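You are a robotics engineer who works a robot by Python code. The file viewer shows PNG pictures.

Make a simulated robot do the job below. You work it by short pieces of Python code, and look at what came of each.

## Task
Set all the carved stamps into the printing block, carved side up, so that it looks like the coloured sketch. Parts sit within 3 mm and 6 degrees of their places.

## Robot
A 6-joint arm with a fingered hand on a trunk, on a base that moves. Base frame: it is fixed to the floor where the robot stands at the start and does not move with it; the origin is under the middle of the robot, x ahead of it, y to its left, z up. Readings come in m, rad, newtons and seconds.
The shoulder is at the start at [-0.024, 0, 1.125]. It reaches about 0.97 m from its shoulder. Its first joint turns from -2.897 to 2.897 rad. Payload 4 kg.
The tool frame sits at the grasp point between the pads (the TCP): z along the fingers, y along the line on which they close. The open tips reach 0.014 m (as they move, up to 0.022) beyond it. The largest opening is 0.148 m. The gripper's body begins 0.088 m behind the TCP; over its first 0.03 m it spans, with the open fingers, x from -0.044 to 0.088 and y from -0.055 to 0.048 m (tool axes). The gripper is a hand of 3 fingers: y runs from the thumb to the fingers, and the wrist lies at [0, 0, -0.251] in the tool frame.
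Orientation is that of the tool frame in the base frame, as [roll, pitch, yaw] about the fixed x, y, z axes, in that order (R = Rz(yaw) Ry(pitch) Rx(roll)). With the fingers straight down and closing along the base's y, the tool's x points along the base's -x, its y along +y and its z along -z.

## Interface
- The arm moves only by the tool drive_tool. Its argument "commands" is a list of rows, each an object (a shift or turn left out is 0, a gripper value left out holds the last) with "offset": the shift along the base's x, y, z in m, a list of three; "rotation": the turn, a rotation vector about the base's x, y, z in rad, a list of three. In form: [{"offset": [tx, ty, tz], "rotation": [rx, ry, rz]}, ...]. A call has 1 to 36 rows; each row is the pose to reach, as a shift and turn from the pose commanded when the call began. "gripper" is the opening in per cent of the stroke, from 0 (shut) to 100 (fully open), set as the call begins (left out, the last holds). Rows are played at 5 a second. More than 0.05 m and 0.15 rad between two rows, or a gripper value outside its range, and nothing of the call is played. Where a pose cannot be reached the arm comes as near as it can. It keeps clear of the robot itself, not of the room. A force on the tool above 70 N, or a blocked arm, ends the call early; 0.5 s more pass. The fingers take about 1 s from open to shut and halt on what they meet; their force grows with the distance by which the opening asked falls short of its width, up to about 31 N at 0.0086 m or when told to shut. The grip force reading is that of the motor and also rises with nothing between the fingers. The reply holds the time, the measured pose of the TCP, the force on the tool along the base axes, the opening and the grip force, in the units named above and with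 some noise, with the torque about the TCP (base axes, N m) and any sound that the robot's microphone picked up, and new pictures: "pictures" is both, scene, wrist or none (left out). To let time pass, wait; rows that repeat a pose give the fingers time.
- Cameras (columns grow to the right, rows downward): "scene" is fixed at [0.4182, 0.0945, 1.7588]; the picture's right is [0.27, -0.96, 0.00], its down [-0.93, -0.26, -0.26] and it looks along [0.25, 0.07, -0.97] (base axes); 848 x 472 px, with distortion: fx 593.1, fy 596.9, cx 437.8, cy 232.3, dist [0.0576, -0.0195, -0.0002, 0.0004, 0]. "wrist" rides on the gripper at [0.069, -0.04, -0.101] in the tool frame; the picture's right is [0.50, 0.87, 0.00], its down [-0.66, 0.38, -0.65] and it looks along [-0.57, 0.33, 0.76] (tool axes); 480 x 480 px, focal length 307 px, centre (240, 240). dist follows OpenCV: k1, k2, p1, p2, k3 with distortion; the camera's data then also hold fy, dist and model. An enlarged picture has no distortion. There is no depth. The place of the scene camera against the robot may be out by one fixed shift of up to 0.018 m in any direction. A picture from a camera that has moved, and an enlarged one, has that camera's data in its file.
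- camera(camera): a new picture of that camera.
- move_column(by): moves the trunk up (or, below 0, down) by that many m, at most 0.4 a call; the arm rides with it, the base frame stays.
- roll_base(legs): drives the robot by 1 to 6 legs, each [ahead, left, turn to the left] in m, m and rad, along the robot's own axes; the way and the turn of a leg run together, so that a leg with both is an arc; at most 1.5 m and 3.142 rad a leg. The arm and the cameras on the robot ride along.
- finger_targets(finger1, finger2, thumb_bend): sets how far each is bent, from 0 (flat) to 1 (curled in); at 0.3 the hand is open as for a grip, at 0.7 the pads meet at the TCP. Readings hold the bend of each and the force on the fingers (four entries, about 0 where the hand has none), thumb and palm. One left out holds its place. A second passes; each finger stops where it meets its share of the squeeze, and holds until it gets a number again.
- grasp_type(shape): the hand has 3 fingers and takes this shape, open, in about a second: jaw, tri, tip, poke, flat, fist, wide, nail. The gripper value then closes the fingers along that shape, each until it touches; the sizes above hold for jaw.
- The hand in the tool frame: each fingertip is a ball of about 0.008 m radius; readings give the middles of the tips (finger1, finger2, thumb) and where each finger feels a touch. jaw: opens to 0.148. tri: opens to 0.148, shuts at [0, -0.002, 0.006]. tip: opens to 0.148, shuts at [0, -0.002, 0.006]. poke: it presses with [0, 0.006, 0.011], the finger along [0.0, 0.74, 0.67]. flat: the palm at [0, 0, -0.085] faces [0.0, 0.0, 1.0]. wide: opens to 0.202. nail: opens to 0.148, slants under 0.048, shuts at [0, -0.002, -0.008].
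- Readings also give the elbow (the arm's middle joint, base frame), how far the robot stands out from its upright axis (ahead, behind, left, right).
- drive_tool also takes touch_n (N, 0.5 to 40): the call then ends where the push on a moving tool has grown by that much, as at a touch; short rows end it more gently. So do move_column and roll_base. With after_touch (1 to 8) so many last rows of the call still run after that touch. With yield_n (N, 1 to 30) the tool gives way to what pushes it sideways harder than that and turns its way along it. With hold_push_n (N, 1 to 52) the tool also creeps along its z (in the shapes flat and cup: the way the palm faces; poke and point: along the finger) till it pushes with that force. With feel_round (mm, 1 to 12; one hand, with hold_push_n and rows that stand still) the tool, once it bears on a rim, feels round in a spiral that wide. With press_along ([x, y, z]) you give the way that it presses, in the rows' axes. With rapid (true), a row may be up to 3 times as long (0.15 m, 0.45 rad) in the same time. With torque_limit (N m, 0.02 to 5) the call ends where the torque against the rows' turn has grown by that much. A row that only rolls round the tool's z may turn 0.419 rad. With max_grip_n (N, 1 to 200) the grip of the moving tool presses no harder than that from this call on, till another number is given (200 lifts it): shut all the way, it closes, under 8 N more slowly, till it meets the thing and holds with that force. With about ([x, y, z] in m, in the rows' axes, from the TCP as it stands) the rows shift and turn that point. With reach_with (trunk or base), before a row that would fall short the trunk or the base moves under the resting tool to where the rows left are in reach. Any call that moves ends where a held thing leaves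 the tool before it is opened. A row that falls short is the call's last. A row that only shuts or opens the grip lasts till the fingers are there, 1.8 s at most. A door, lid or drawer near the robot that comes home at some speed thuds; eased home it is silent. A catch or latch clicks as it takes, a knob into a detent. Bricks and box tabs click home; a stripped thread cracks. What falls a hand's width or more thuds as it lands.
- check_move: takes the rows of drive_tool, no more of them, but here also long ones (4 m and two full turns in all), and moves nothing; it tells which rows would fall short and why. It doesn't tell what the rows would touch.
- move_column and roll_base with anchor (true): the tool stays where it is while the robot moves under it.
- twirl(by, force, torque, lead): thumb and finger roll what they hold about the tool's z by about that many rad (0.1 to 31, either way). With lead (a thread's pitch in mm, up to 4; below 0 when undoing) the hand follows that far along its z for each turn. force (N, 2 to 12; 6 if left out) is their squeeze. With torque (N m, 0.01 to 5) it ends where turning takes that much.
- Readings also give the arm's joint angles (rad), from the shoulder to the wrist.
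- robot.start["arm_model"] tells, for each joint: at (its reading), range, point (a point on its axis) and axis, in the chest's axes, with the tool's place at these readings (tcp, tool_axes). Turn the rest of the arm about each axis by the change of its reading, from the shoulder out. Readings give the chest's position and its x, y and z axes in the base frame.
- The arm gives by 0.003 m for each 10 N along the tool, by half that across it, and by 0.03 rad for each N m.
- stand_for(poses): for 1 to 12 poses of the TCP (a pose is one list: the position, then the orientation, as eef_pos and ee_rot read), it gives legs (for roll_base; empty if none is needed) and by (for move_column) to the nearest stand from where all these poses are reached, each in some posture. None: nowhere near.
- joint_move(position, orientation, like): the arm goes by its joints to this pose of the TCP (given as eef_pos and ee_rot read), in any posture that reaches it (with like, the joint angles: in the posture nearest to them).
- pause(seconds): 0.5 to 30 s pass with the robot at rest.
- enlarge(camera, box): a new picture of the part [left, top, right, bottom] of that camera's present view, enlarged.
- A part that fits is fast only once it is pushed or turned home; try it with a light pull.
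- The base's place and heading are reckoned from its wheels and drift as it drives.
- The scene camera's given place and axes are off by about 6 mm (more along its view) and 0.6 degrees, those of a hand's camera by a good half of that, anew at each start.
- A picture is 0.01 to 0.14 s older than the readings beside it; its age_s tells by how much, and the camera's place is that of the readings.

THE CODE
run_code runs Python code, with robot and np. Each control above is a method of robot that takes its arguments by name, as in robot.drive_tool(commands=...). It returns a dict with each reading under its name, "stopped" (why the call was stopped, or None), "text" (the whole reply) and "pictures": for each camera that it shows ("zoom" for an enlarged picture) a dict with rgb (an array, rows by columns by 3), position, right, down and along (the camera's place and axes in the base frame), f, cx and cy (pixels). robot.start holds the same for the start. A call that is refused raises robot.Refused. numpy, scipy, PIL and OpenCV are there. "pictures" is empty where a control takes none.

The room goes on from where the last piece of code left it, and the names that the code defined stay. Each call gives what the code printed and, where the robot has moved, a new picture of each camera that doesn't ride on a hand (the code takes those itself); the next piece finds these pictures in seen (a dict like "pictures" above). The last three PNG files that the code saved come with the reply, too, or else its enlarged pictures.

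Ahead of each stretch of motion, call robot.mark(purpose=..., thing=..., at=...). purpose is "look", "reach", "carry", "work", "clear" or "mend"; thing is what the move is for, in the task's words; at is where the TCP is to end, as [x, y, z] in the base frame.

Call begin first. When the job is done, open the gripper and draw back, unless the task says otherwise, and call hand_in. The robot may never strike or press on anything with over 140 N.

Request:
begin()

```text
The code runs in /workdir/runs/start0.
time_s: 0.0
eef_pos: [0.3854, -0.1633, 1.1114]
ee_rot: [-3.141, 0.001, 3.142]
contact_force: [0.4, -0.7, -0.3]
torque: [-0.04, -0.05, 0.02]
width: 0.1479
finger_force: 0.1
shape: jaw
bend: [0.3, 0.3, 0.3]
finger forces: [0.1, 0.0, 0.0, 0.0, 0.1, 0.1]
fingertips: [[0.0706, 0.0409, 0.0058], [-0.0708, 0.0413, 0.0062], [-0.0002, -0.0827, 0.0057]]
joint angles: [0.414, 0.089, 0.0, 1.827, 0.059, 1.103, -2.007]
elbow: [0.0898, -0.0298, 1.4829]
trunk travel left (down, up): [-0.275, 0.042]
robot x, y, heading: [-0.001, -0.0004, -0.002]
stands out: [0.468, 0.278, 0.347, 0.26]
chest position: [-0.0543, 0.001, 1.1303]
chest axes: [[0.9912, 0.0, -0.1322], [0.0, 1.0, 0.0], [0.1322, 0.0, 0.9912]]
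at 0 s; pictures: scene
```

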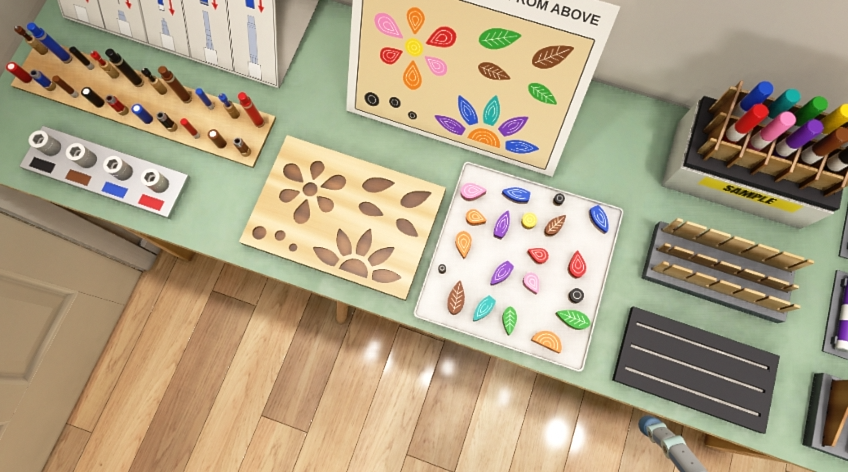

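```python
import json
print({k:v for k,v in robot.start.items() if k not in('pictures',)})
print({k:v for k,v in robot.start['pictures']['scene'].items() if k!='rgb'})
from PIL import Image
def sv(r,name,key='zoom'):
    Image.fromarray(r['pictures'][key]['rgb']).save(name)
zb=robot.enlarge(camera='scene',box=[230,125,455,310]); sv(zb,'zb.png')
zt=robot.enlarge(camera='scene',box=[405,150,635,380]); sv(zt,'zt.png')
zs=robot.enlarge(camera='scene',box=[340,0,620,180]); sv(zs,'zs.png')
print({k:v for k,v in zb['pictures']['zoom'].items() if k!='rgb'}, zb['pictures']['zoom']['rgb'].shape)
print(zb['text'])
```

```text
{'stopped': None, 'text': 'time_s: 0.0\neef_pos: [0.3854, -0.1633, 1.1114]\nee_rot: [-3.141, 0.001, 3.142]\ncontact_force: [0.4, -0.7, -0.3]\ntorque: [-0.04, -0.05, 0.02]\nwidth: 0.1479\nfinger_force: 0.1\nshape: jaw\nbend: [0.3, 0.3, 0.3]\nfinger forces: [0.1, 0.0, 0.0, 0.0, 0.1, 0.1]\nfingertips: [[0.0706, 0.0409, 0.0058], [-0.0708, 0.0413, 0.0062], [-0.0002, -0.0827, 0.0057]]\njoint angles: [0.414, 0.089, 0.0, 1.827, 0.059, 1.103, -2.007]\nelbow: [0.0898, -0.0298, 1.4829]\ntrunk travel left (down, up): [-0.275, 0.042]\nrobot x, y, heading: [-0.001, -0.0004, -0.002]\nstands out: [0.468, 0.278, 0.347, 0.26]\nchest position: [-0.0543, 0.001, 1.1303]\nchest axes: [[0.9912, 0.0, -0.1322], [0.0, 1.0, 0.0], [0.1322, 0.0, 0.9912]]', 'time_s': 0.0, 'eef_pos': [0.3854, -0.1633, 1.1114], 'ee_rot': [-3.141, 0.001, 3.142], 'contact_force': [0.4, -0.7, -0.3], 'torque': [-0.04, -0.05, 0.02], 'width': 0.1479, 'finger_force': 0.1, 'shape': 'jaw', 'bend': [0.3, 0.3, 0.3], 'finger forces': [0.1, 0.0, 0.0, 0.0, 0.1, 0.1], 'fingertips': [[0.0706, 0.0409, 0.0058], [-0.0708, 0.0413, 0.0062], [-0.0002, -0.0827, 0.0057]], 'joint angles': [0.414, 0.089, 0.0, 1.827, 0.059, 1.103, -2.007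], 'elbow': [0.0898, -0.0298, 1.4829], 'trunk travel left (down, up)': [-0.275, 0.042], 'robot x, y, heading': [-0.001, -0.0004, -0.002], 'stands out': [0.468, 0.278, 0.347, 0.26], 'chest position': [-0.0543, 0.001, 1.1303], 'chest axes': [[0.9912, 0.0, -0.1322], [0.0, 1.0, 0.0], [0.1322, 0.0, 0.9912]], 'arm_model': {'at': [0.41329, 0.08849, 0.0, 1.82806, 0.05952, 1.10392, -2.00765], 'range': [[-2.86234, 2.86234], [-1.46608, 2.05949], [0.0, 0.0], [0.03491, 2.56563], [-2.86234, 2.86234], [-2.00713, 2.00713], [-3.00197, 3.00197]], 'point': [[0.03, 0.0, -0.1675], [0.03, 0.0, 0.0], [0.0391, -0.004, 0.1119], [0.095, -0.0285, 0.3696], [0.2021, -0.0755, 0.3679], [0.4046, -0.1643, 0.2882], [0.4138, -0.1643, 0.2188]], 'axis': [[0.0, 0.0, -1.0], [0.4016, 0.9158, 0.0], [0.0, 0.0, 0.0], [0.4016, 0.9158, 0.0], [0.8616, -0.3779, -0.339], [0.4194, 0.9061, 0.056], [0.1324, -0.0001, -0.9912]], 'slides': [False, False, False, False, False, False, False], 'tcp': [0.4378, -0.1643, 0.0397], 'tool_axes': [[-0.9912, 0.0, -0.1324], [0.0, 1.0, -0.0001], [0.1324, -0.0001, -0.9912]]}}
{'position': array([0.4182, 0.0945, 1.7588]), 'right': array([ 0.2675, -0.9635,  0.    ]), 'down': array([-0.9312, -0.2585, -0.2571]), 'along': array([ 0.2477,  0.0688, -0.9664]), 'f': 593.1, 'cx': 437.8, 'cy': 232.3, 'fy': 596.9, 'dist': array([ 0.0576, -0.0195, -0.0002,  0.0004,  0.    ]), 'model': 'radial', 'age_s': 0.101}
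{'position': array([0.4182, 0.0945, 1.7588]), 'right': array([ 0.2675, -0.9635,  0.    ]), 'down': array([-0.9312, -0.2585, -0.2571]), 'along': array([ 0.2477,  0.0688, -0.9664]), 'f': 1536.0, 'cx': 669.0, 'cy': 275.5, 'age_s': 0.101} (475, 848, 3)
2.59 times; it has an f, cx and cy of its own
at 0 s; pictures: zb.png, zt.png, zs.png
```

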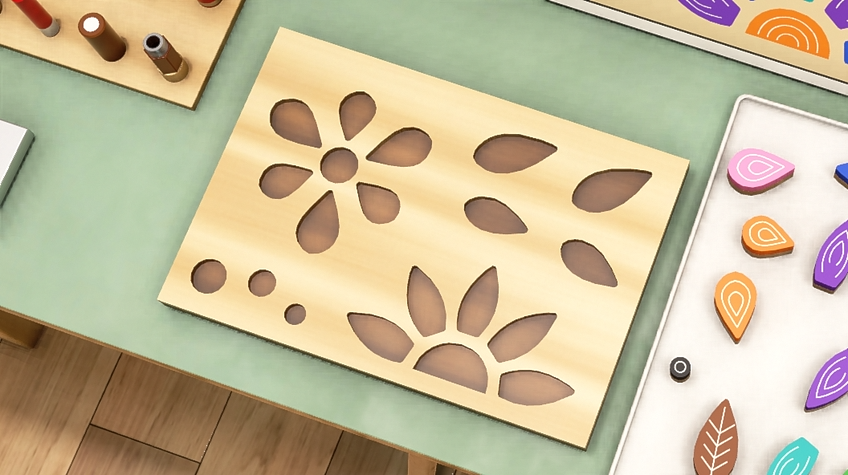

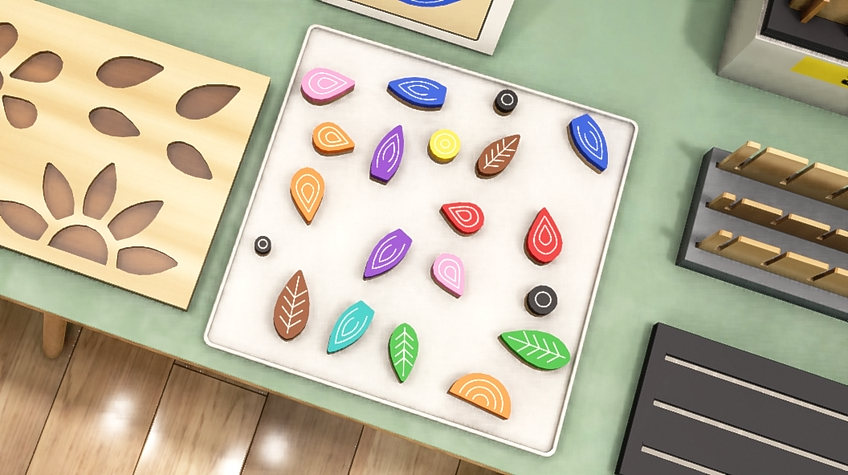

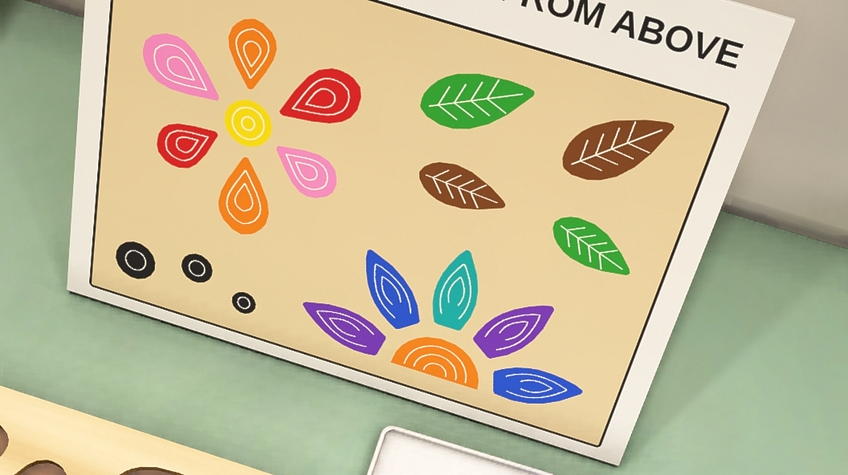

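```python
import cv2
w0=robot.camera(camera='wrist'); sv(w0,'w0.png','wrist')
print({k:v for k,v in w0['pictures']['wrist'].items() if k!='rgb'})
z1=robot.enlarge(camera='scene',box=[430,170,571,249]); sv(z1,'z1.png')
z2=robot.enlarge(camera='scene',box=[240,195,381,274]); sv(z2,'z2.png')
print(z1['text'],{k:v for k,v in z1['pictures']['zoom'].items() if k!='rgb'})
```

```text
{'position': array([ 0.3163, -0.2034,  1.2118]), 'right': array([-4.993e-01,  8.664e-01, -8.000e-04]), 'down': array([0.655 , 0.3781, 0.6542]), 'along': array([ 0.5671,  0.3261, -0.7563]), 'f': 307.3, 'cx': 240.0, 'cy': 240.0, 'age_s': 0.079}
6.03 times; it has an f, cx and cy of its own {'position': array([0.4182, 0.0945, 1.7588]), 'right': array([ 0.2675, -0.9635,  0.    ]), 'down': array([-0.9312, -0.2585, -0.2571]), 'along': array([ 0.2477,  0.0688, -0.9664]), 'f': 3577.1, 'cx': 47.0, 'cy': 374.3, 'age_s': 0.101}
at 0 s; pictures: w0.png, z1.png, z2.png
```

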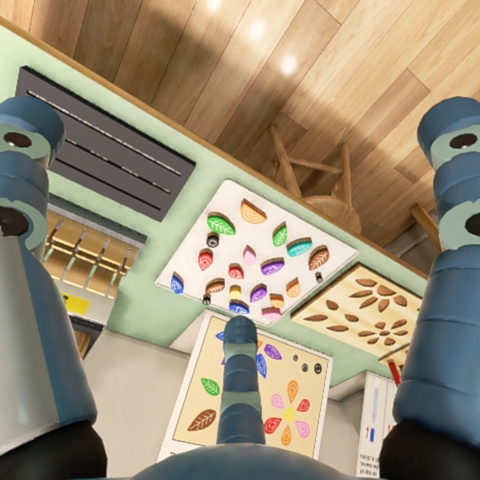

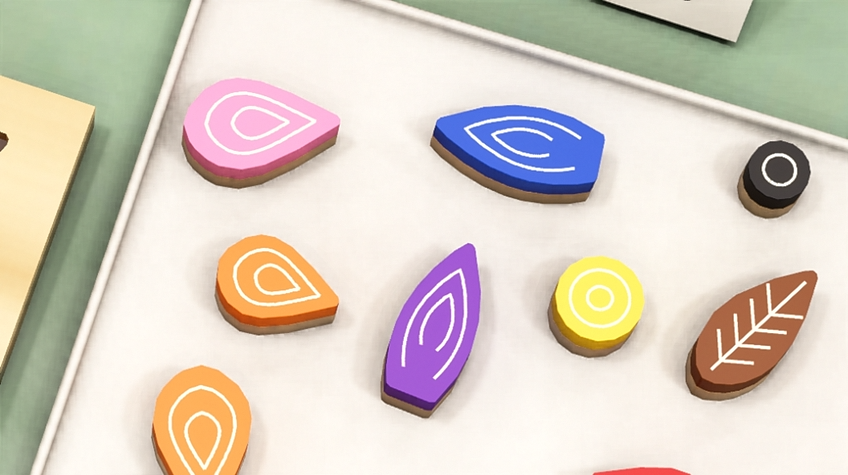

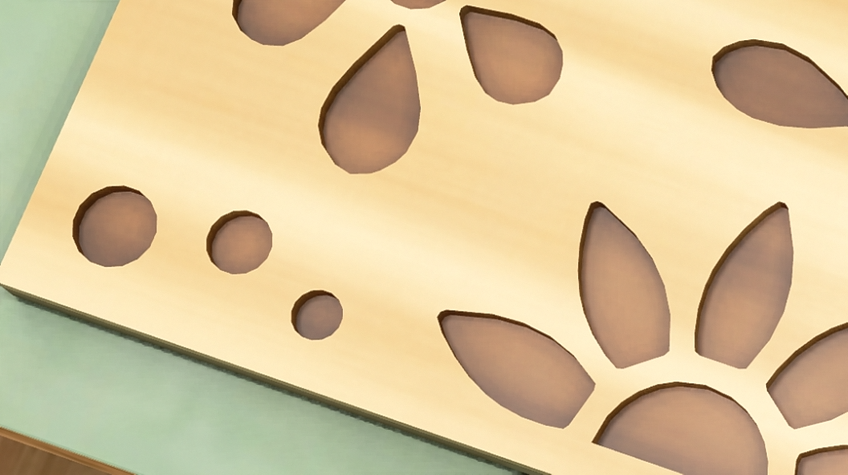

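```python
import pickle, time
def cam_of(p): return {k:(np.array(v) if k in('position','right','down','along') else v) for k,v in p.items() if k!='rgb'}
def ortho(c):
    R=np.array([c['right'],c['down'],c['along']]); U,S,Vt=np.linalg.svd(R); return U@Vt
def ray(c,uv):
    uv=np.atleast_2d(np.array(uv,float)); R=ortho(c)
    d=np.c_[(uv[:,0]-c['cx'])/c['f'],(uv[:,1]-c['cy'])/c['f'],np.ones(len(uv))]@R
    return d
def onz(c,uv,z):
    d=ray(c,uv); t=(z-c['position'][2])/d[:,2]; return c['position']+d*t[:,None]
def proj(c,P):
    P=np.atleast_2d(P); q=(P-c['position'])@ortho(c).T
    return np.c_[q[:,0]/q[:,2]*c['f']+c['cx'],q[:,1]/q[:,2]*c['f']+c['cy']]
def mosaic(x0,y0,x1,y1):
    tiles=[]
    for y in range(y0,y1,66):
        for x in range(x0,x1,125):
            yy=min(y,472-79)
            p=robot.enlarge(camera='scene',box=[x,yy,x+141,yy+79])['pictures']['zoom']; tiles.append(p)
    F=3577.1
    ext=np.array([[(-p['cx'])/p['f']*F,(-p['cy'])/p['f']*F,(848-p['cx'])/p['f']*F,(475-p['cy'])/p['f']*F] for p in tiles])
    X0,Y0=np.floor(ext[:,:2].min(0)); X1,Y1=np.ceil(ext[:,2:].max(0))
    W,H=int(X1-X0),int(Y1-Y0); acc=np.zeros((H,W,3),np.float32); wt=np.zeros((H,W),np.float32)
    for p in tiles:
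        s=F/p['f']; M=np.array([[s,0,-p['cx']*s-X0],[0,s,-p['cy']*s-Y0]])
        h,w=p['rgb'].shape[:2]
        ww=np.minimum.outer(np.minimum(np.arange(h),np.arange(h)[::-1]),np.minimum(np.arange(w),np.arange(w)[::-1])).astype(np.float32)
        ww=np.clip(ww-2,0,30)
        a=cv2.warpAffine(p['rgb'].astype(np.float32),M,(W,H),flags=cv2.INTER_LINEAR); b=cv2.warpAffine(ww,M,(W,H))
        acc+=a*b[...,None]; wt+=b
    img=(acc/np.maximum(wt,1e-6)[...,None]).clip(0,255).astype(np.uint8)
    c=cam_of(tiles[0]); c.update(f=F,cx=-X0,cy=-Y0)
    return img,c,tiles
t=time.time()
M0,C0,T0=mosaic(225,0,640,380)
print(M0.shape,C0,time.time()-t,[round(p['f']) for p in T0])
Image.fromarray(M0).save('M0.png')
wz1=robot.enlarge(camera='wrist',box=[150,160,370,380]); sv(wz1,'wz1.png')
wz2=robot.enlarge(camera='wrist',box=[280,240,430,390]); sv(wz2,'wz2.png')
print(cam_of(wz1['pictures']['zoom']),wz1['pictures']['zoom']['rgb'].shape,wz1['text'])
```

```text
(2442, 3085, 3) {'position': array([0.4182, 0.0945, 1.7588]), 'right': array([ 0.2675, -0.9635,  0.    ]), 'down': array([-0.9312, -0.2585, -0.2571]), 'along': array([ 0.2477,  0.0688, -0.9664]), 'f': 3577.1, 'cx': np.float64(1276.0), 'cy': np.float64(1385.0), 'age_s': 0.101} 38.52197027206421 [3606, 3583, 3598, 3605, 3597, 3573, 3592, 3597, 3597, 3569, 3590, 3605, 3597, 3569, 3592, 3608, 3594, 3569, 3590, 3605, 3600, 3575, 3592, 3597]
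{'position': array([ 0.3163, -0.2034,  1.2118]), 'right': array([-4.993e-01,  8.664e-01, -8.000e-04]), 'down': array([0.655 , 0.3781, 0.6542]), 'along': array([ 0.5671,  0.3261, -0.7563]), 'f': 670.5, 'cx': 196.4, 'cy': 174.5, 'age_s': 0.079} (480, 480, 3) 2.18 times; it has an f, cx and cy of its own
at 0 s; pictures: wz1.png, wz2.png
```

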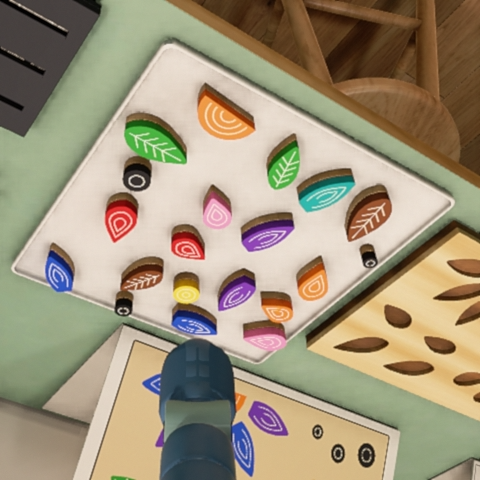

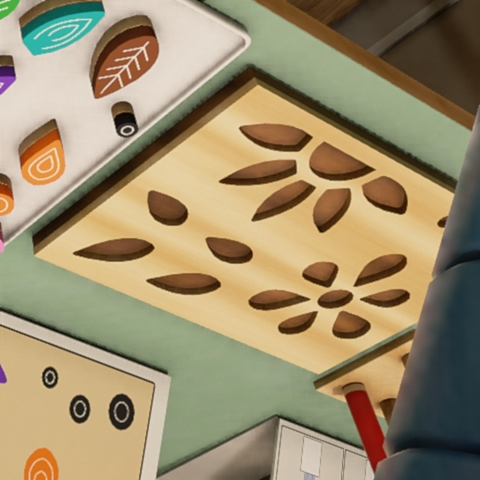

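View /workdir/runs/start0/M0.png

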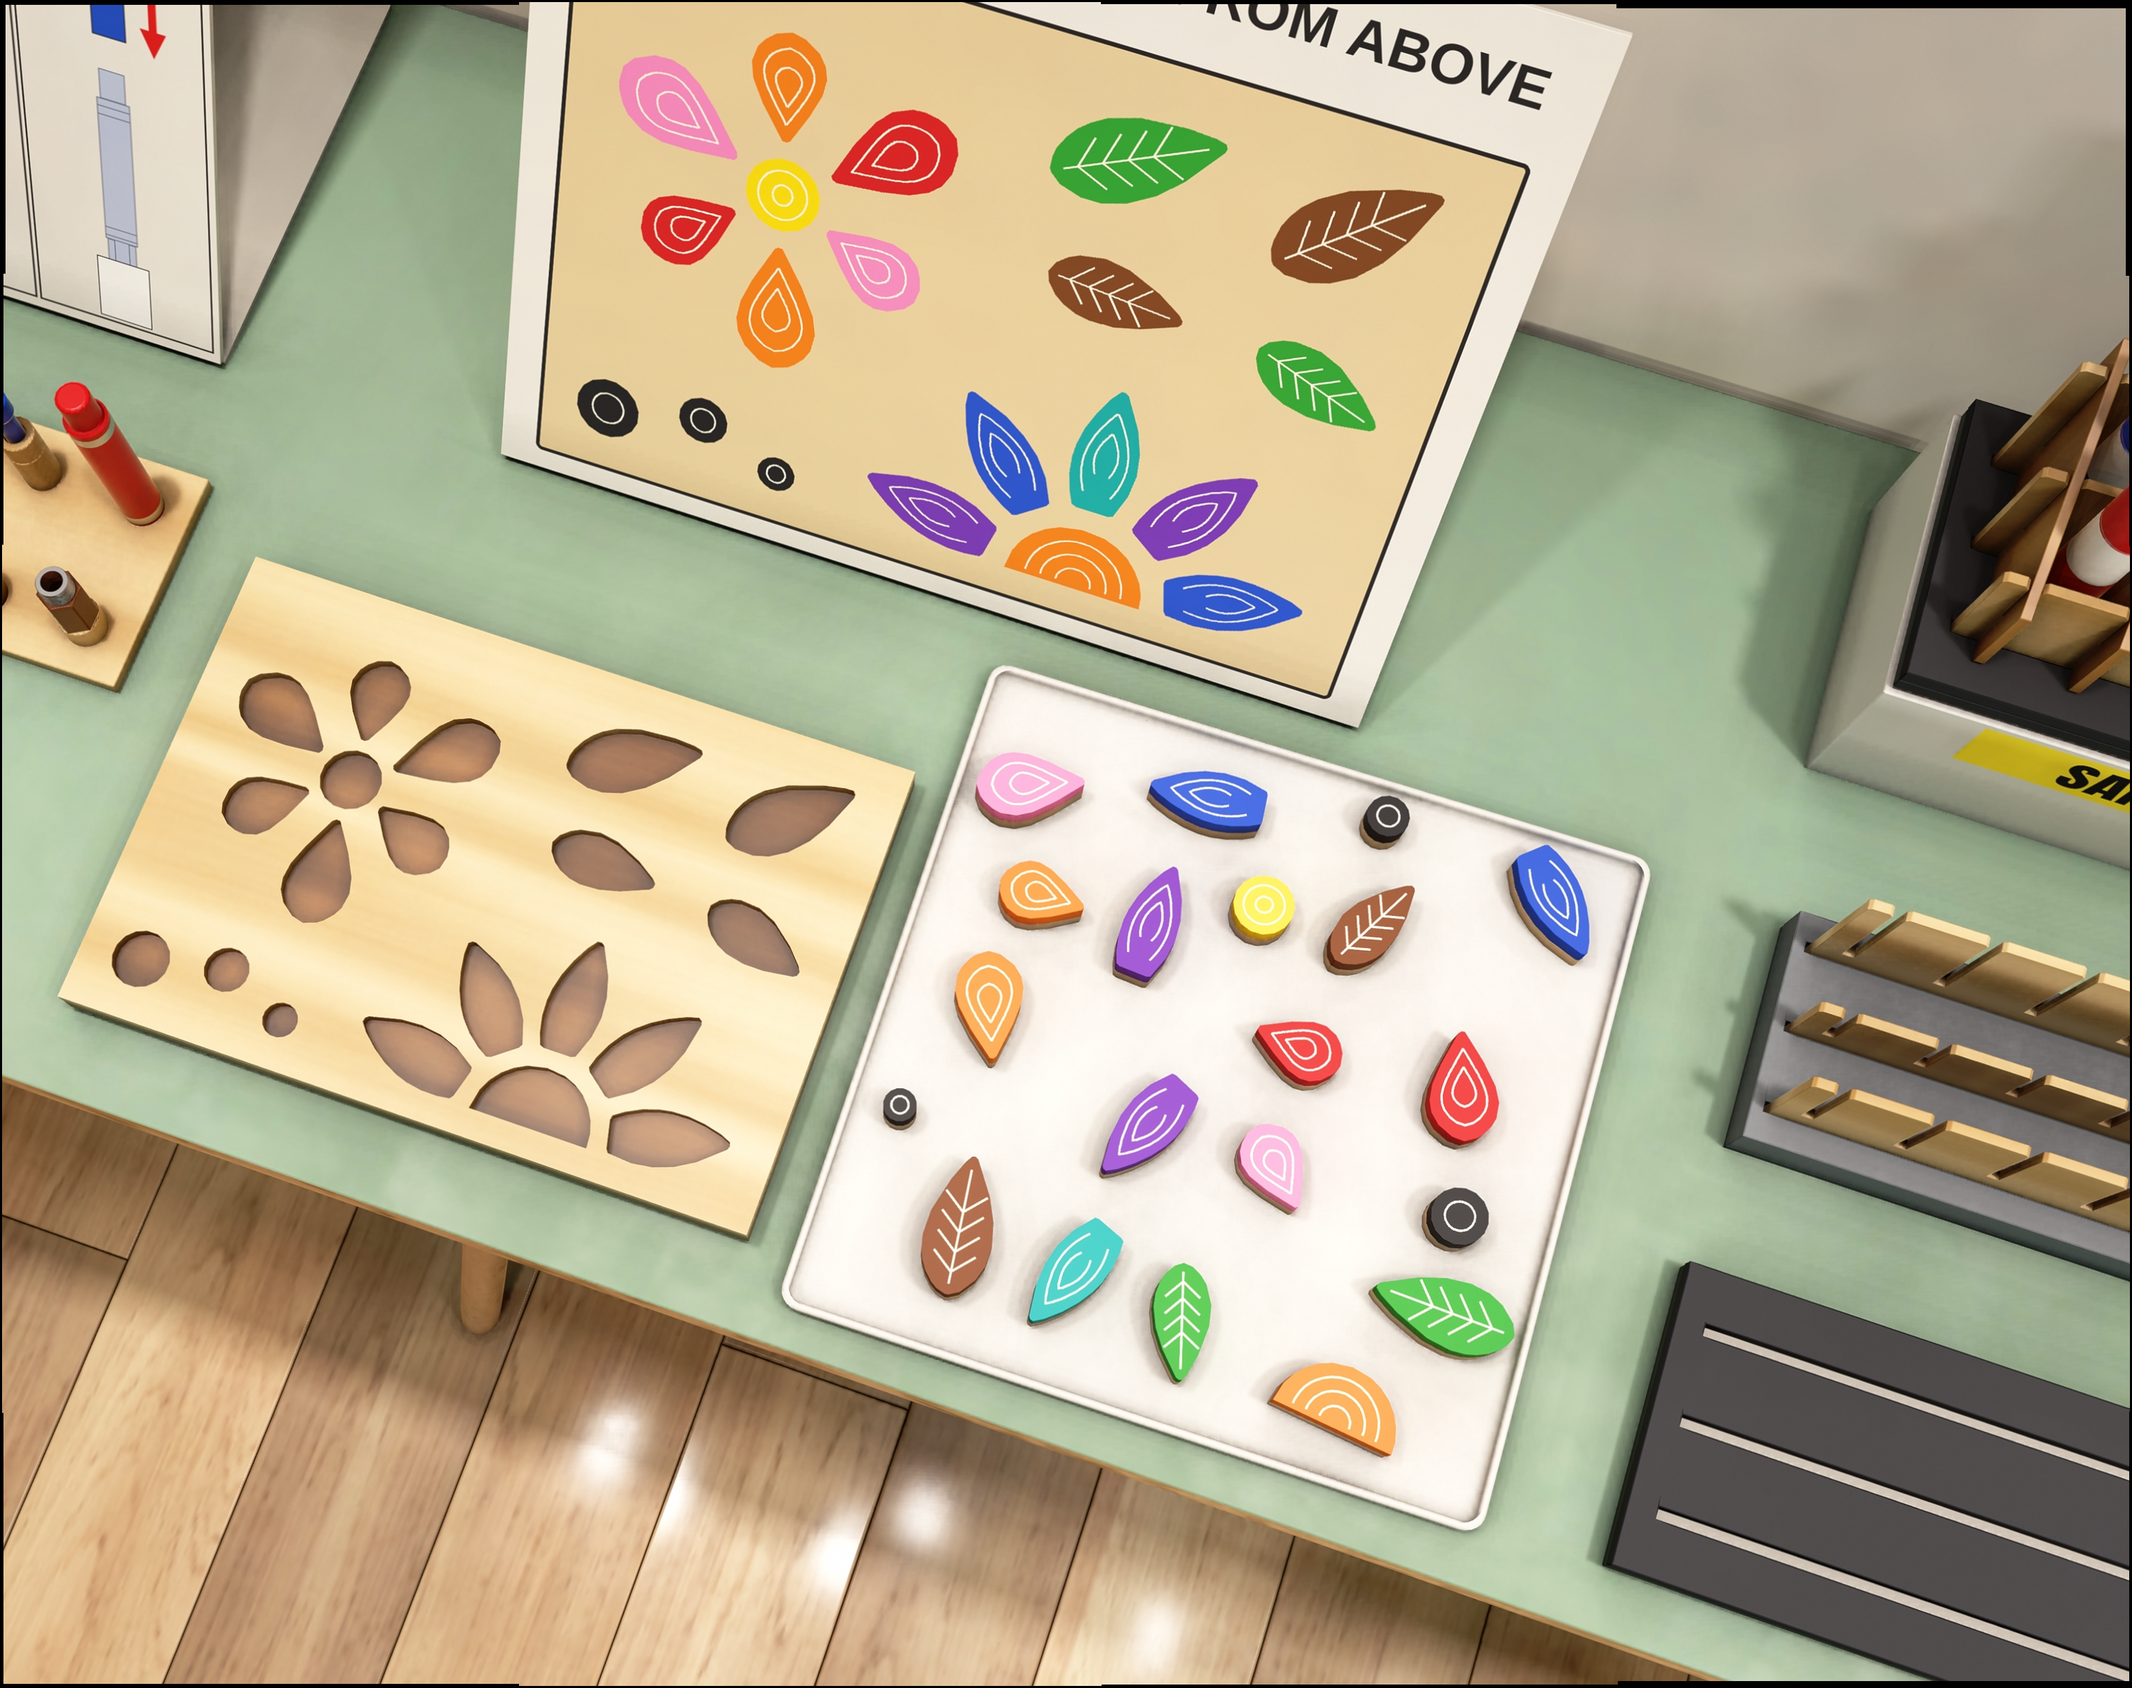

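```python
def tri(obs):
    A=np.zeros((3,3));b=np.zeros(3)
    for c,uv in obs:
        d=ray(c,uv)[0]; d/=np.linalg.norm(d); Pm=np.eye(3)-np.outer(d,d); A+=Pm; b+=Pm@c['position']
    P=np.linalg.solve(A,b)
    res=[]
    for c,uv in obs:
        d=ray(c,uv)[0]; d/=np.linalg.norm(d); v=P-c['position']; res.append(np.linalg.norm(v-d*(v@d)))
    return P,np.array(res)
k=3085/2158
c1=cam_of(wz1['pictures']['zoom']); c2=cam_of(wz2['pictures']['zoom'])
for n,a,c,b in [('yel',(1279,915),c1,(186,294)),('bL',(1477,1231),c1,(136,181)),('bM',(1405,826),c1,(124,310)),('bS',(910,1117),c1,(370,262)),('blkNR',(757,1251),c2,(254,79)),('blkFR',(926,781),c2,(34,254)),('holeC',(355,789),c2,(335,298))]:
    P,r=tri([(C0,np.array(a)*k),(c,b)]); print(n,P.round(4),r.round(4))
wz3=robot.enlarge(camera='wrist',box=[190,190,280,280]); sv(wz3,'wz3.png')
wz4=robot.enlarge(camera='wrist',box=[275,225,365,315]); sv(wz4,'wz4.png')
```

```text
yel [0.7168 0.0205 0.8383] [0.0036 0.0036]
bL [ 0.6167 -0.0774  0.8437] [0.0038 0.0038]
bM [ 0.7635 -0.0175  0.8394] [0.0026 0.0026]
bS [0.6055 0.1357 0.8349] [0.0051 0.0051]
blkNR [0.5435 0.1777 0.827 ] [0.0059 0.0059]
blkFR [0.7362 0.1657 0.8311] [0.0042 0.0042]
holeC [0.6753 0.3809 0.8285] [0.0053 0.0053]
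at 0 s; pictures: wz3.png, wz4.png
```

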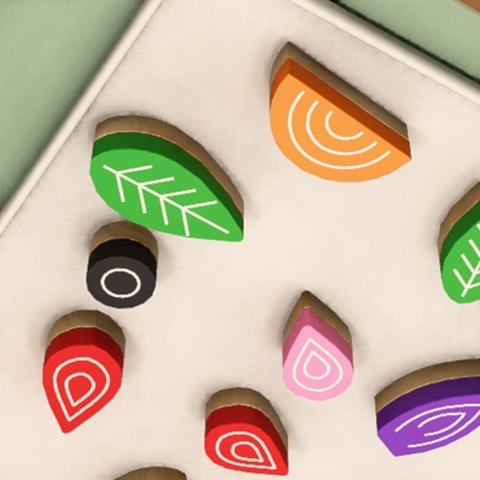

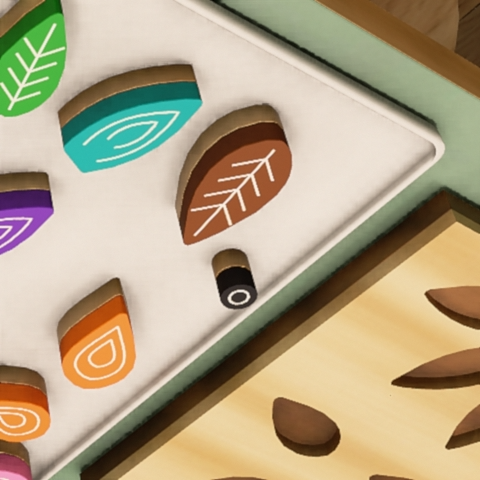

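```python
from scipy import ndimage as ndi
seeds={'pinkL':(1040,795),'blue1':(1225,810),'blackM':(1405,826),'blue2':(1570,910),'orangeS':(1050,903),'purple1':(1163,935),'yellow':(1279,915),'brownS':(1385,938),'orangeL':(1001,1012),'redS':(1318,1062),'redL':(1480,1103),'blackS':(910,1117),'purple2':(1165,1137),'pinkS':(1288,1177),'blackL':(1477,1231),'brownL':(970,1243),'teal':(1090,1283),'greenS':(1196,1333),'greenL':(1463,1331),'half':(1355,1420)}
hseeds={'pinkL':(282,718),'orangeS':(385,705),'redL':(460,762),'pinkS':(421,850),'orangeL':(320,890),'redS':(262,814),'yellow':(355,789),'greenL':(635,770),'brownL':(792,828),'brownS':(607,870),'greenS':(760,946),'blackL':(142,970),'blackM':(229,981),'blackS':(283,1032),'P1':(423,1067),'P2':(497,1015),'P3':(582,1015),'P4':(652,1068),'P5':(672,1151),'half':(540,1117)}
Mb=cv2.GaussianBlur(M0,(0,0),0.8)
def stamp_mask(img,uv,thr=26):
    u,v=int(uv[0]),int(uv[1]); R=150
    sub=img[v-R:v+R,u-R:u+R].astype(float)
    cen=sub[R-18:R+18,R-18:R+18].reshape(-1,3)
    cen=cen[cen.min(1)<np.percentile(cen.min(1),55)+1]
    col=np.median(cen,0)
    m=np.linalg.norm(sub-col,axis=2)<thr
    m=ndi.binary_opening(m,iterations=1)
    mm=ndi.binary_closing(m,iterations=5)
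    lab,n=ndi.label(mm); l=np.bincount(lab[R-18:R+18,R-18:R+18].ravel(),minlength=2)[1:].argmax()+1
    m=ndi.binary_fill_holes(lab==l)
    cs,_=cv2.findContours(m.astype(np.uint8),cv2.RETR_EXTERNAL,cv2.CHAIN_APPROX_NONE)
    c=max(cs,key=len)[:,0,:]+[u-R,v-R]
    return c,col
def hole_mask(img,uv):
    u,v=int(uv[0]),int(uv[1]); R=150
    sub=img[v-R:v+R,u-R:u+R].astype(float)
    m=sub[...,1]<188
    lab,n=ndi.label(m); m=ndi.binary_fill_holes(lab==lab[R,R])
    cs,_=cv2.findContours(m.astype(np.uint8),cv2.RETR_EXTERNAL,cv2.CHAIN_APPROX_NONE)
    return max(cs,key=len)[:,0,:]+[u-R,v-R]
SC={};HC={};COL={}
vis=M0.copy()
for n,s in seeds.items():
    SC[n],COL[n]=stamp_mask(Mb,np.array(s)*k, 16 if 'black' in n else 24); vis[SC[n][:,1],SC[n][:,0]]=(0,0,0) if 'black' not in n else (255,0,0)
for n,s in hseeds.items():
    HC[n]=hole_mask(Mb,np.array(s)*k); vis[HC[n][:,1],HC[n][:,0]]=(0,0,255)
Image.fromarray(vis[1040:2150,1230:2350]).save('v1.png'); Image.fromarray(vis[900:1750,120:1280]).save('v2.png')
print(COL)
```

```text
{'pinkL': array([254., 184., 222.]), 'blue1': array([ 78., 113., 229.]), 'blackM': array([72., 65., 63.]), 'blue2': array([ 75., 109., 226.]), 'orangeS': array([254., 174.,  87.]), 'purple1': array([165.,  92., 213.]), 'yellow': array([254., 244., 103.]), 'brownS': array([170., 103.,  69.]), 'orangeL': array([254., 177.,  91.]), 'redS': array([246.,  78.,  76.]), 'redL': array([245.,  76.,  74.]), 'blackS': array([90., 82., 79.]), 'purple2': array([168.,  97., 216.]), 'pinkS': array([254., 191., 226.]), 'blackL': array([84., 78., 75.]), 'brownL': array([179., 112.,  79.]), 'teal': array([ 81., 213., 204.]), 'greenS': array([103., 207.,  94.]), 'greenL': array([ 98., 206.,  90.]), 'half': array([254., 180.,  97.])}
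at 0 s; pictures: v1.png, v2.png
```

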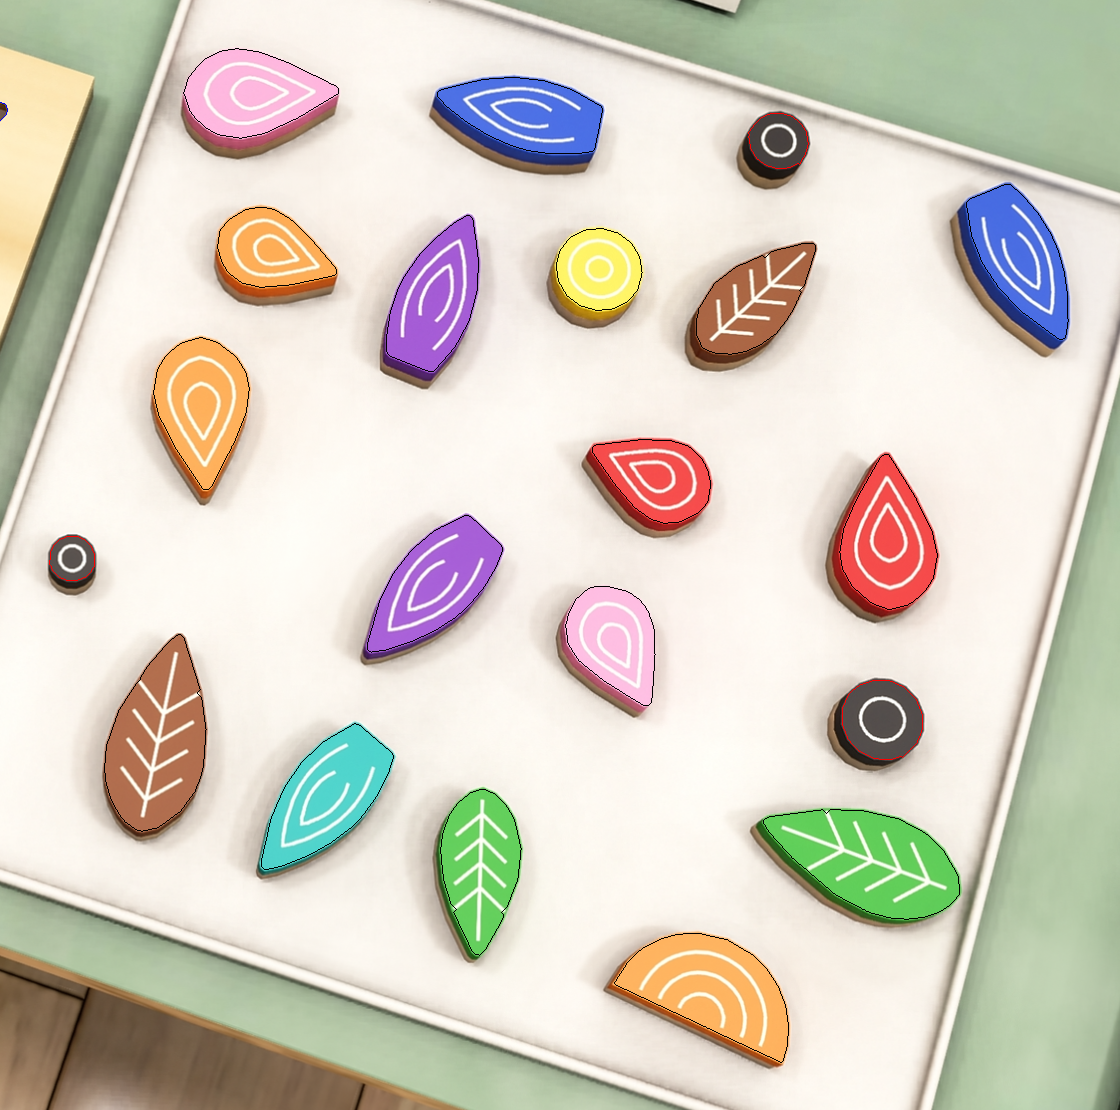

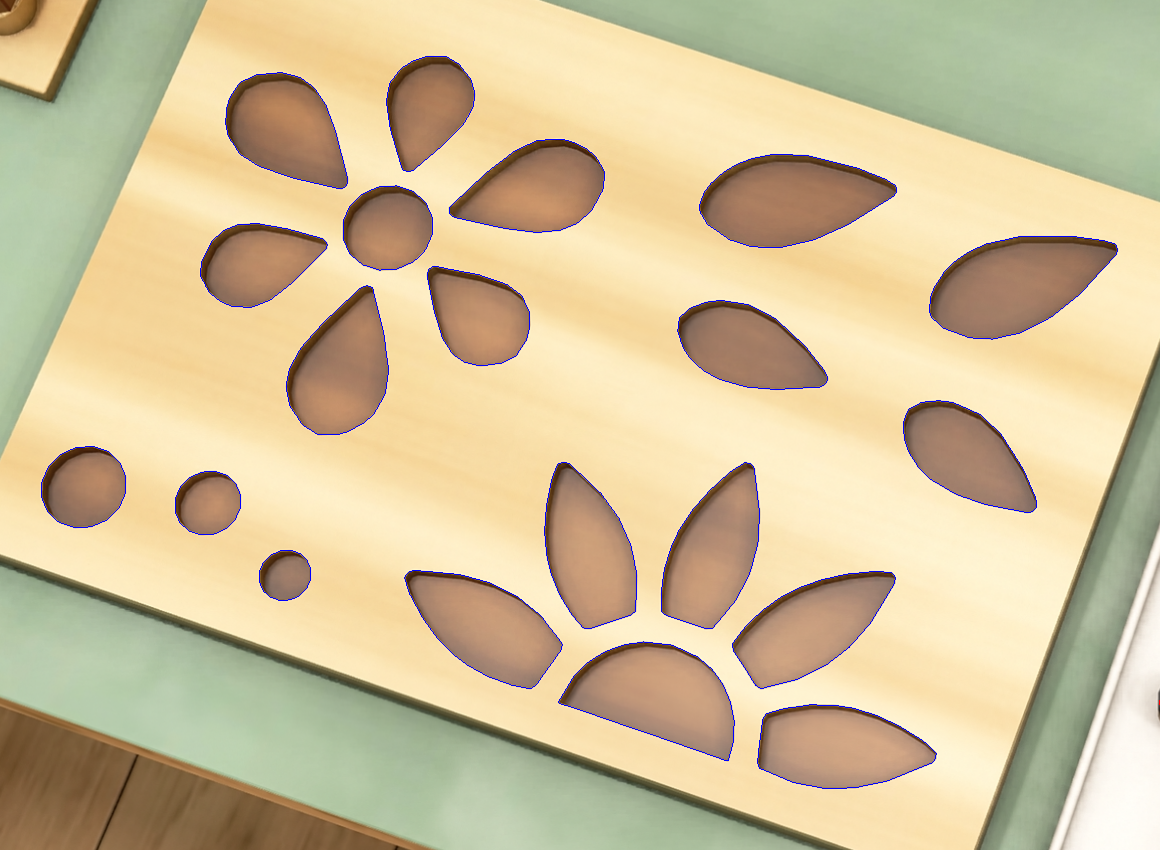

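```python
def hull_resample(P,N=200):
    h=cv2.convexHull(np.array(P,np.float32)*1.0,returnPoints=False)[:,0]; Q=np.array(P,float)[h]
    Q=np.vstack([Q,Q[:1]]); s=np.r_[0,np.cumsum(np.linalg.norm(np.diff(Q,axis=0),axis=1))]
    t=np.linspace(0,s[-1],N,endpoint=False)
    return np.c_[np.interp(t,s,Q[:,0]),np.interp(t,s,Q[:,1])]
def normals(P,k=2):
    T=np.roll(P,-k,0)-np.roll(P,k,0); N=np.c_[T[:,1],-T[:,0]]; N/=np.linalg.norm(N,axis=1)[:,None]
    if np.mean(np.sum(N*(P-P.mean(0)),1))<0: N=-N
    return N
def samp(img,P):
    return np.stack([ndi.map_coordinates(img[...,i].astype(np.float32) if img.dtype!=np.float32 else img[...,i],[P[...,1],P[...,0]],order=1,mode='nearest') for i in range(3)],-1)
def refine_edge(img,P,din=2.5,dout=2.5):
    N=normals(P); ts=np.linspace(-din,dout,21)
    Q=P[:,None,:]+N[:,None,:]*ts[None,:,None]; v=samp(img,Q)
    a=v[:,0]; b=v[:,-1]; d=b-a
    f=np.einsum('ntc,nc->nt',v-a[:,None],d)/np.maximum((d*d).sum(1),1)[:,None]
    t=-din+(din+dout)*np.clip(1-np.clip(f,0,1).mean(1),0,1)
    t=ndi.median_filter(t,7,mode='wrap')
    return P+N*t[:,None]
M0f=M0.astype(np.float32)
SP={n:refine_edge(M0f,refine_edge(M0f,hull_resample(c),2,4)) for n,c in SC.items()}
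HP={n:refine_edge(M0f,refine_edge(M0f,hull_resample(c),2,3)) for n,c in HC.items()}
def polyinfo(P):
    x,y=P[:,0],P[:,1]; x1,y1=np.roll(x,-1),np.roll(y,-1); cr=x*y1-x1*y; A=cr.sum()/2
    c=np.array([((x+x1)*cr).sum(),((y+y1)*cr).sum()])/(6*A)
    x,y=x-c[0],y-c[1]; x1,y1=np.roll(x,-1),np.roll(y,-1); cr=x*y1-x1*y
    Ixx=((x*x+x*x1+x1*x1)*cr).sum()/12/A; Iyy=((y*y+y*y1+y1*y1)*cr).sum()/12/A; Ixy=((x*y1+2*x*y+2*x1*y1+x1*y)*cr).sum()/24/A
    th=0.5*np.arctan2(2*Ixy,Ixx-Iyy); a=np.array([np.cos(th),np.sin(th)]); b=np.array([-a[1],a[0]])
    Q=P-c
    if (Q@a).max()<-(Q@a).min(): th+=np.pi; a=-a;b=-b
    return c,(th+np.pi)%(2*np.pi)-np.pi,abs(A),((Q@a).min(),(Q@a).max(),(Q@b).min(),(Q@b).max())
for n,P in SP.items():
    c,th,A,e=polyinfo(onz(C0,P,0.84)[:,:2]*1000); print('S %-8s'%n,c.round(1),round(np.degrees(th),1),round(A),'L %.1f W %.1f'%(e[1]-e[0],e[3]-e[2]),np.round(e,1))
for n,P in HP.items():
    c,th,A,e=polyinfo(onz(C0,P,0.83)[:,:2]*1000); print('H %-8s'%n,c.round(1),round(np.degrees(th),1),round(A),'L %.1f W %.1f'%(e[1]-e[0],e[3]-e[2]),np.round(e,1))
bc=np.array([(259,563),(926,781),(757,1251),(59,1008)])*k
B=onz(C0,bc,0.83); print(B, [np.linalg.norm(B[i]-B[(i+1)%4]) for i in range(4)])
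print('stool',onz(C0,np.array([(485,1335)])*k,0.0),'edge',onz(C0,np.array([(0,1092),(1700,1685)])*k,0.82))
print('sketch',onz(C0,np.array([(508,460),(1376,735)])*k,0.82))
```

```text
S pinkL    [736.7 125.2] -72.8 741 L 42.3 W 26.1 [-18.6  23.7 -13.   13. ]
S blue1    [751.   51.8] 92.4 730 L 45.4 W 21.3 [-20.   25.4 -10.7  10.6]
S blackM   [761.7 -15.3] 77.1 218 L 16.9 W 16.6 [-8.4  8.6 -8.4  8.2]
S blue2    [747.4 -84.7] -141.2 731 L 45.4 W 21.4 [-20.   25.4 -10.7  10.7]
S orangeS  [695.1 109.2] -93.7 528 L 34.0 W 23.1 [-14.9  19.1 -11.5  11.6]
S purple1  [694.   63.3] -7.2 733 L 45.5 W 21.5 [-19.9  25.5 -10.8  10.7]
S yellow   [713.6  23.2] 93.6 435 L 23.6 W 23.6 [-11.8  11.8 -11.8  11.8]
S brownS   [716.3 -18.6] -32.0 644 L 43.1 W 21.8 [-19.7  23.4 -11.1  10.7]
S orangeL  [649.3 115.9] -161.9 744 L 42.2 W 26.3 [-18.6  23.6 -13.2  13. ]
S redS     [662.3  -4.7] 80.2 529 L 34.0 W 23.1 [-14.9  19.  -11.6  11.5]
S redL     [661.8 -66.8] 14.0 746 L 42.3 W 26.2 [-18.7  23.6 -13.1  13.2]
S blackS   [600. 138.] -78.0 129 L 12.7 W 12.8 [-6.3  6.4 -6.3  6.5]
S purple2  [618.8  45. ] 150.7 740 L 45.5 W 21.3 [-20.2  25.4 -10.7  10.6]
S pinkS    [616.8  -3.6] -139.5 533 L 34.0 W 23.2 [-15.   19.  -11.6  11.6]
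S blackL   [615.1 -75.2] -129.3 366 L 21.8 W 21.6 [-10.9  10.9 -10.7  10.8]
S brownL   [559.5 103.8] 3.5 970 L 52.9 W 26.2 [-24.   29.  -13.1  13.1]
S teal     [557.5  58.5] 153.9 733 L 45.4 W 21.4 [-20.1  25.3 -10.7  10.7]
S greenS   [551.   16.1] -167.7 645 L 43.0 W 21.3 [-19.6  23.4 -10.6  10.7]
S greenL   [578.7 -79.8] 84.4 967 L 53.2 W 26.2 [-24.2  29.  -13.1  13. ]
S half     [536.1 -48. ] -99.8 854 L 46.6 W 23.3 [-23.3  23.3  -9.9  13.4]
H pinkL    [690.1 419.4] -118.1 789 L 43.2 W 27.0 [-19.1  24.2 -13.5  13.5]
H orangeS  [706.6 383.7] -179.0 568 L 34.9 W 24.2 [-15.5  19.4 -12.1  12.1]
H redL     [691.9 347.5] 121.6 790 L 43.6 W 27.1 [-19.3  24.3 -13.5  13.5]
H pinkS    [652.8 351.1] 61.5 572 L 35.0 W 24.2 [-15.5  19.5 -12.1  12.1]
H orangeL  [628.7 382.2] 1.3 793 L 43.6 W 27.1 [-19.3  24.3 -13.5  13.5]
H redS     [651.3 414.2] -58.2 570 L 35.1 W 24.1 [-15.5  19.6 -12.   12.1]
H yellow   [670.2 383. ] -55.5 469 L 24.7 W 24.5 [-12.3  12.3 -12.3  12.2]
H greenL   [707.7 279.3] -68.7 1021 L 54.0 W 27.0 [-24.8  29.2 -13.5  13.5]
H brownL   [700.9 212.7] -53.8 1025 L 54.1 W 27.2 [-24.8  29.3 -13.6  13.6]
H brownS   [663.9 278. ] -98.3 694 L 44.2 W 22.3 [-20.4  23.8 -11.1  11.2]
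H greenS   [650.5 212.1] -113.2 692 L 44.2 W 22.3 [-20.4  23.8 -11.1  11.1]
H blackL   [578.8 438.1] -44.0 398 L 22.7 W 22.6 [-11.3  11.3 -11.3  11.3]
H blackM   [583.5 404.5] -41.2 243 L 17.8 W 17.7 [-8.9  8.9 -8.8  8.8]
H blackS   [570.1 378. ] -45.3 147 L 13.8 W 13.6 [-6.9  6.9 -6.8  6.8]
H P1       [571.2 322.1] 72.6 790 L 46.5 W 22.4 [-20.6  25.9 -11.3  11.1]
H P2       [598.1 302.1] 34.1 789 L 46.4 W 22.4 [-20.6  25.9 -11.2  11.2]
H P3       [607.  269.7] -4.0 788 L 46.6 W 22.4 [-20.6  25.9 -11.2  11.1]
H P4       [594.2 238.8] -41.8 788 L 46.8 W 22.3 [-20.7  26.1 -11.2  11.1]
H P5       [565.  222.4] -79.6 793 L 46.8 W 22.4 [-20.7  26.2 -11.2  11.1]
H half     [565.5 272.4] 86.5 914 L 47.9 W 24.4 [-23.9  24.  -14.   10.4]
[[0.75067118 0.4507693  0.83      ]
 [0.73317716 0.16836811 0.83      ]
 [0.53783321 0.18020162 0.83      ]
 [0.55604258 0.46369579 0.83      ]] [np.float64(0.2829425339280883), np.float64(0.19570205102471988), np.float64(0.28407837721829565), np.float64(0.19505738553491325)]
stool [[0.53709487 0.42367402 0.        ]] edge [[ 0.52027558  0.47784582  0.82      ]
 [ 0.47914584 -0.19086722  0.82      ]]
sketch [[0.82484459 0.37122704 0.82      ]
 [0.80314302 0.00164257 0.82      ]]
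at 0 s; pictures: none, as the robot has not moved
```

```python
cw0=cam_of(w0['pictures']['wrist'])
print('stool feet',onz(cw0,[(272,128),(345,145)],0.0).round(3))
print('table leg?',onz(cw0,[(415,208)],0.0).round(3))
for n,a,c,b in [('sk blackL',(615,412),c2,(121,411)),('sk blackS',(785,479),c2,(50,377)),('sk yellow',(792,197),cw0,(289,414)),('sk brownL',(1372,238),cw0,(202,420))]:
    P,r=tri([(C0,np.array(a)*k),(c,b)]); print(n,P.round(4),r.round(4))
poses=[[0.765,-0.015,0.84,np.pi,0,np.pi],[0.75,-0.085,0.84,np.pi,0,2.0],[0.536,-0.048,0.84,np.pi,0,np.pi],[0.70,0.425,0.84,np.pi,0,np.pi],[0.58,0.44,0.84,np.pi,0,-2.0],[0.75,-0.085,0.93,np.pi,0,np.pi],[0.70,0.425,0.93,np.pi,0,np.pi]]
r=robot.stand_for(poses=poses); print(r['text'])
f1=robot.enlarge(camera='wrist',box=[180,300,300,420]); sv(f1,'f1.png')
f2=robot.enlarge(camera='wrist',box=[0,80,170,250]); sv(f2,'f2.png')
f3=robot.enlarge(camera='scene',box=[600,393,741,472]); sv(f3,'f3.png')
```

```text
stool feet [[0.653 0.136 0.   ]
 [0.562 0.435 0.   ]]
table leg? [[0.632 0.943 0.   ]]
sk blackL [0.8469 0.3251 0.85  ] [0.0043 0.0043]
sk blackS [0.8384 0.2522 0.8462] [0.004 0.004]
sk yellow [0.9011 0.2634 0.9467] [0.0038 0.0038]
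sk brownL [0.9114 0.0579 0.9913] [0.0023 0.0023]
legs: [[0.3, 0.075, 0.0]]
by: 0.0
at 0 s; pictures: scene, f1.png, f2.png, f3.png
```

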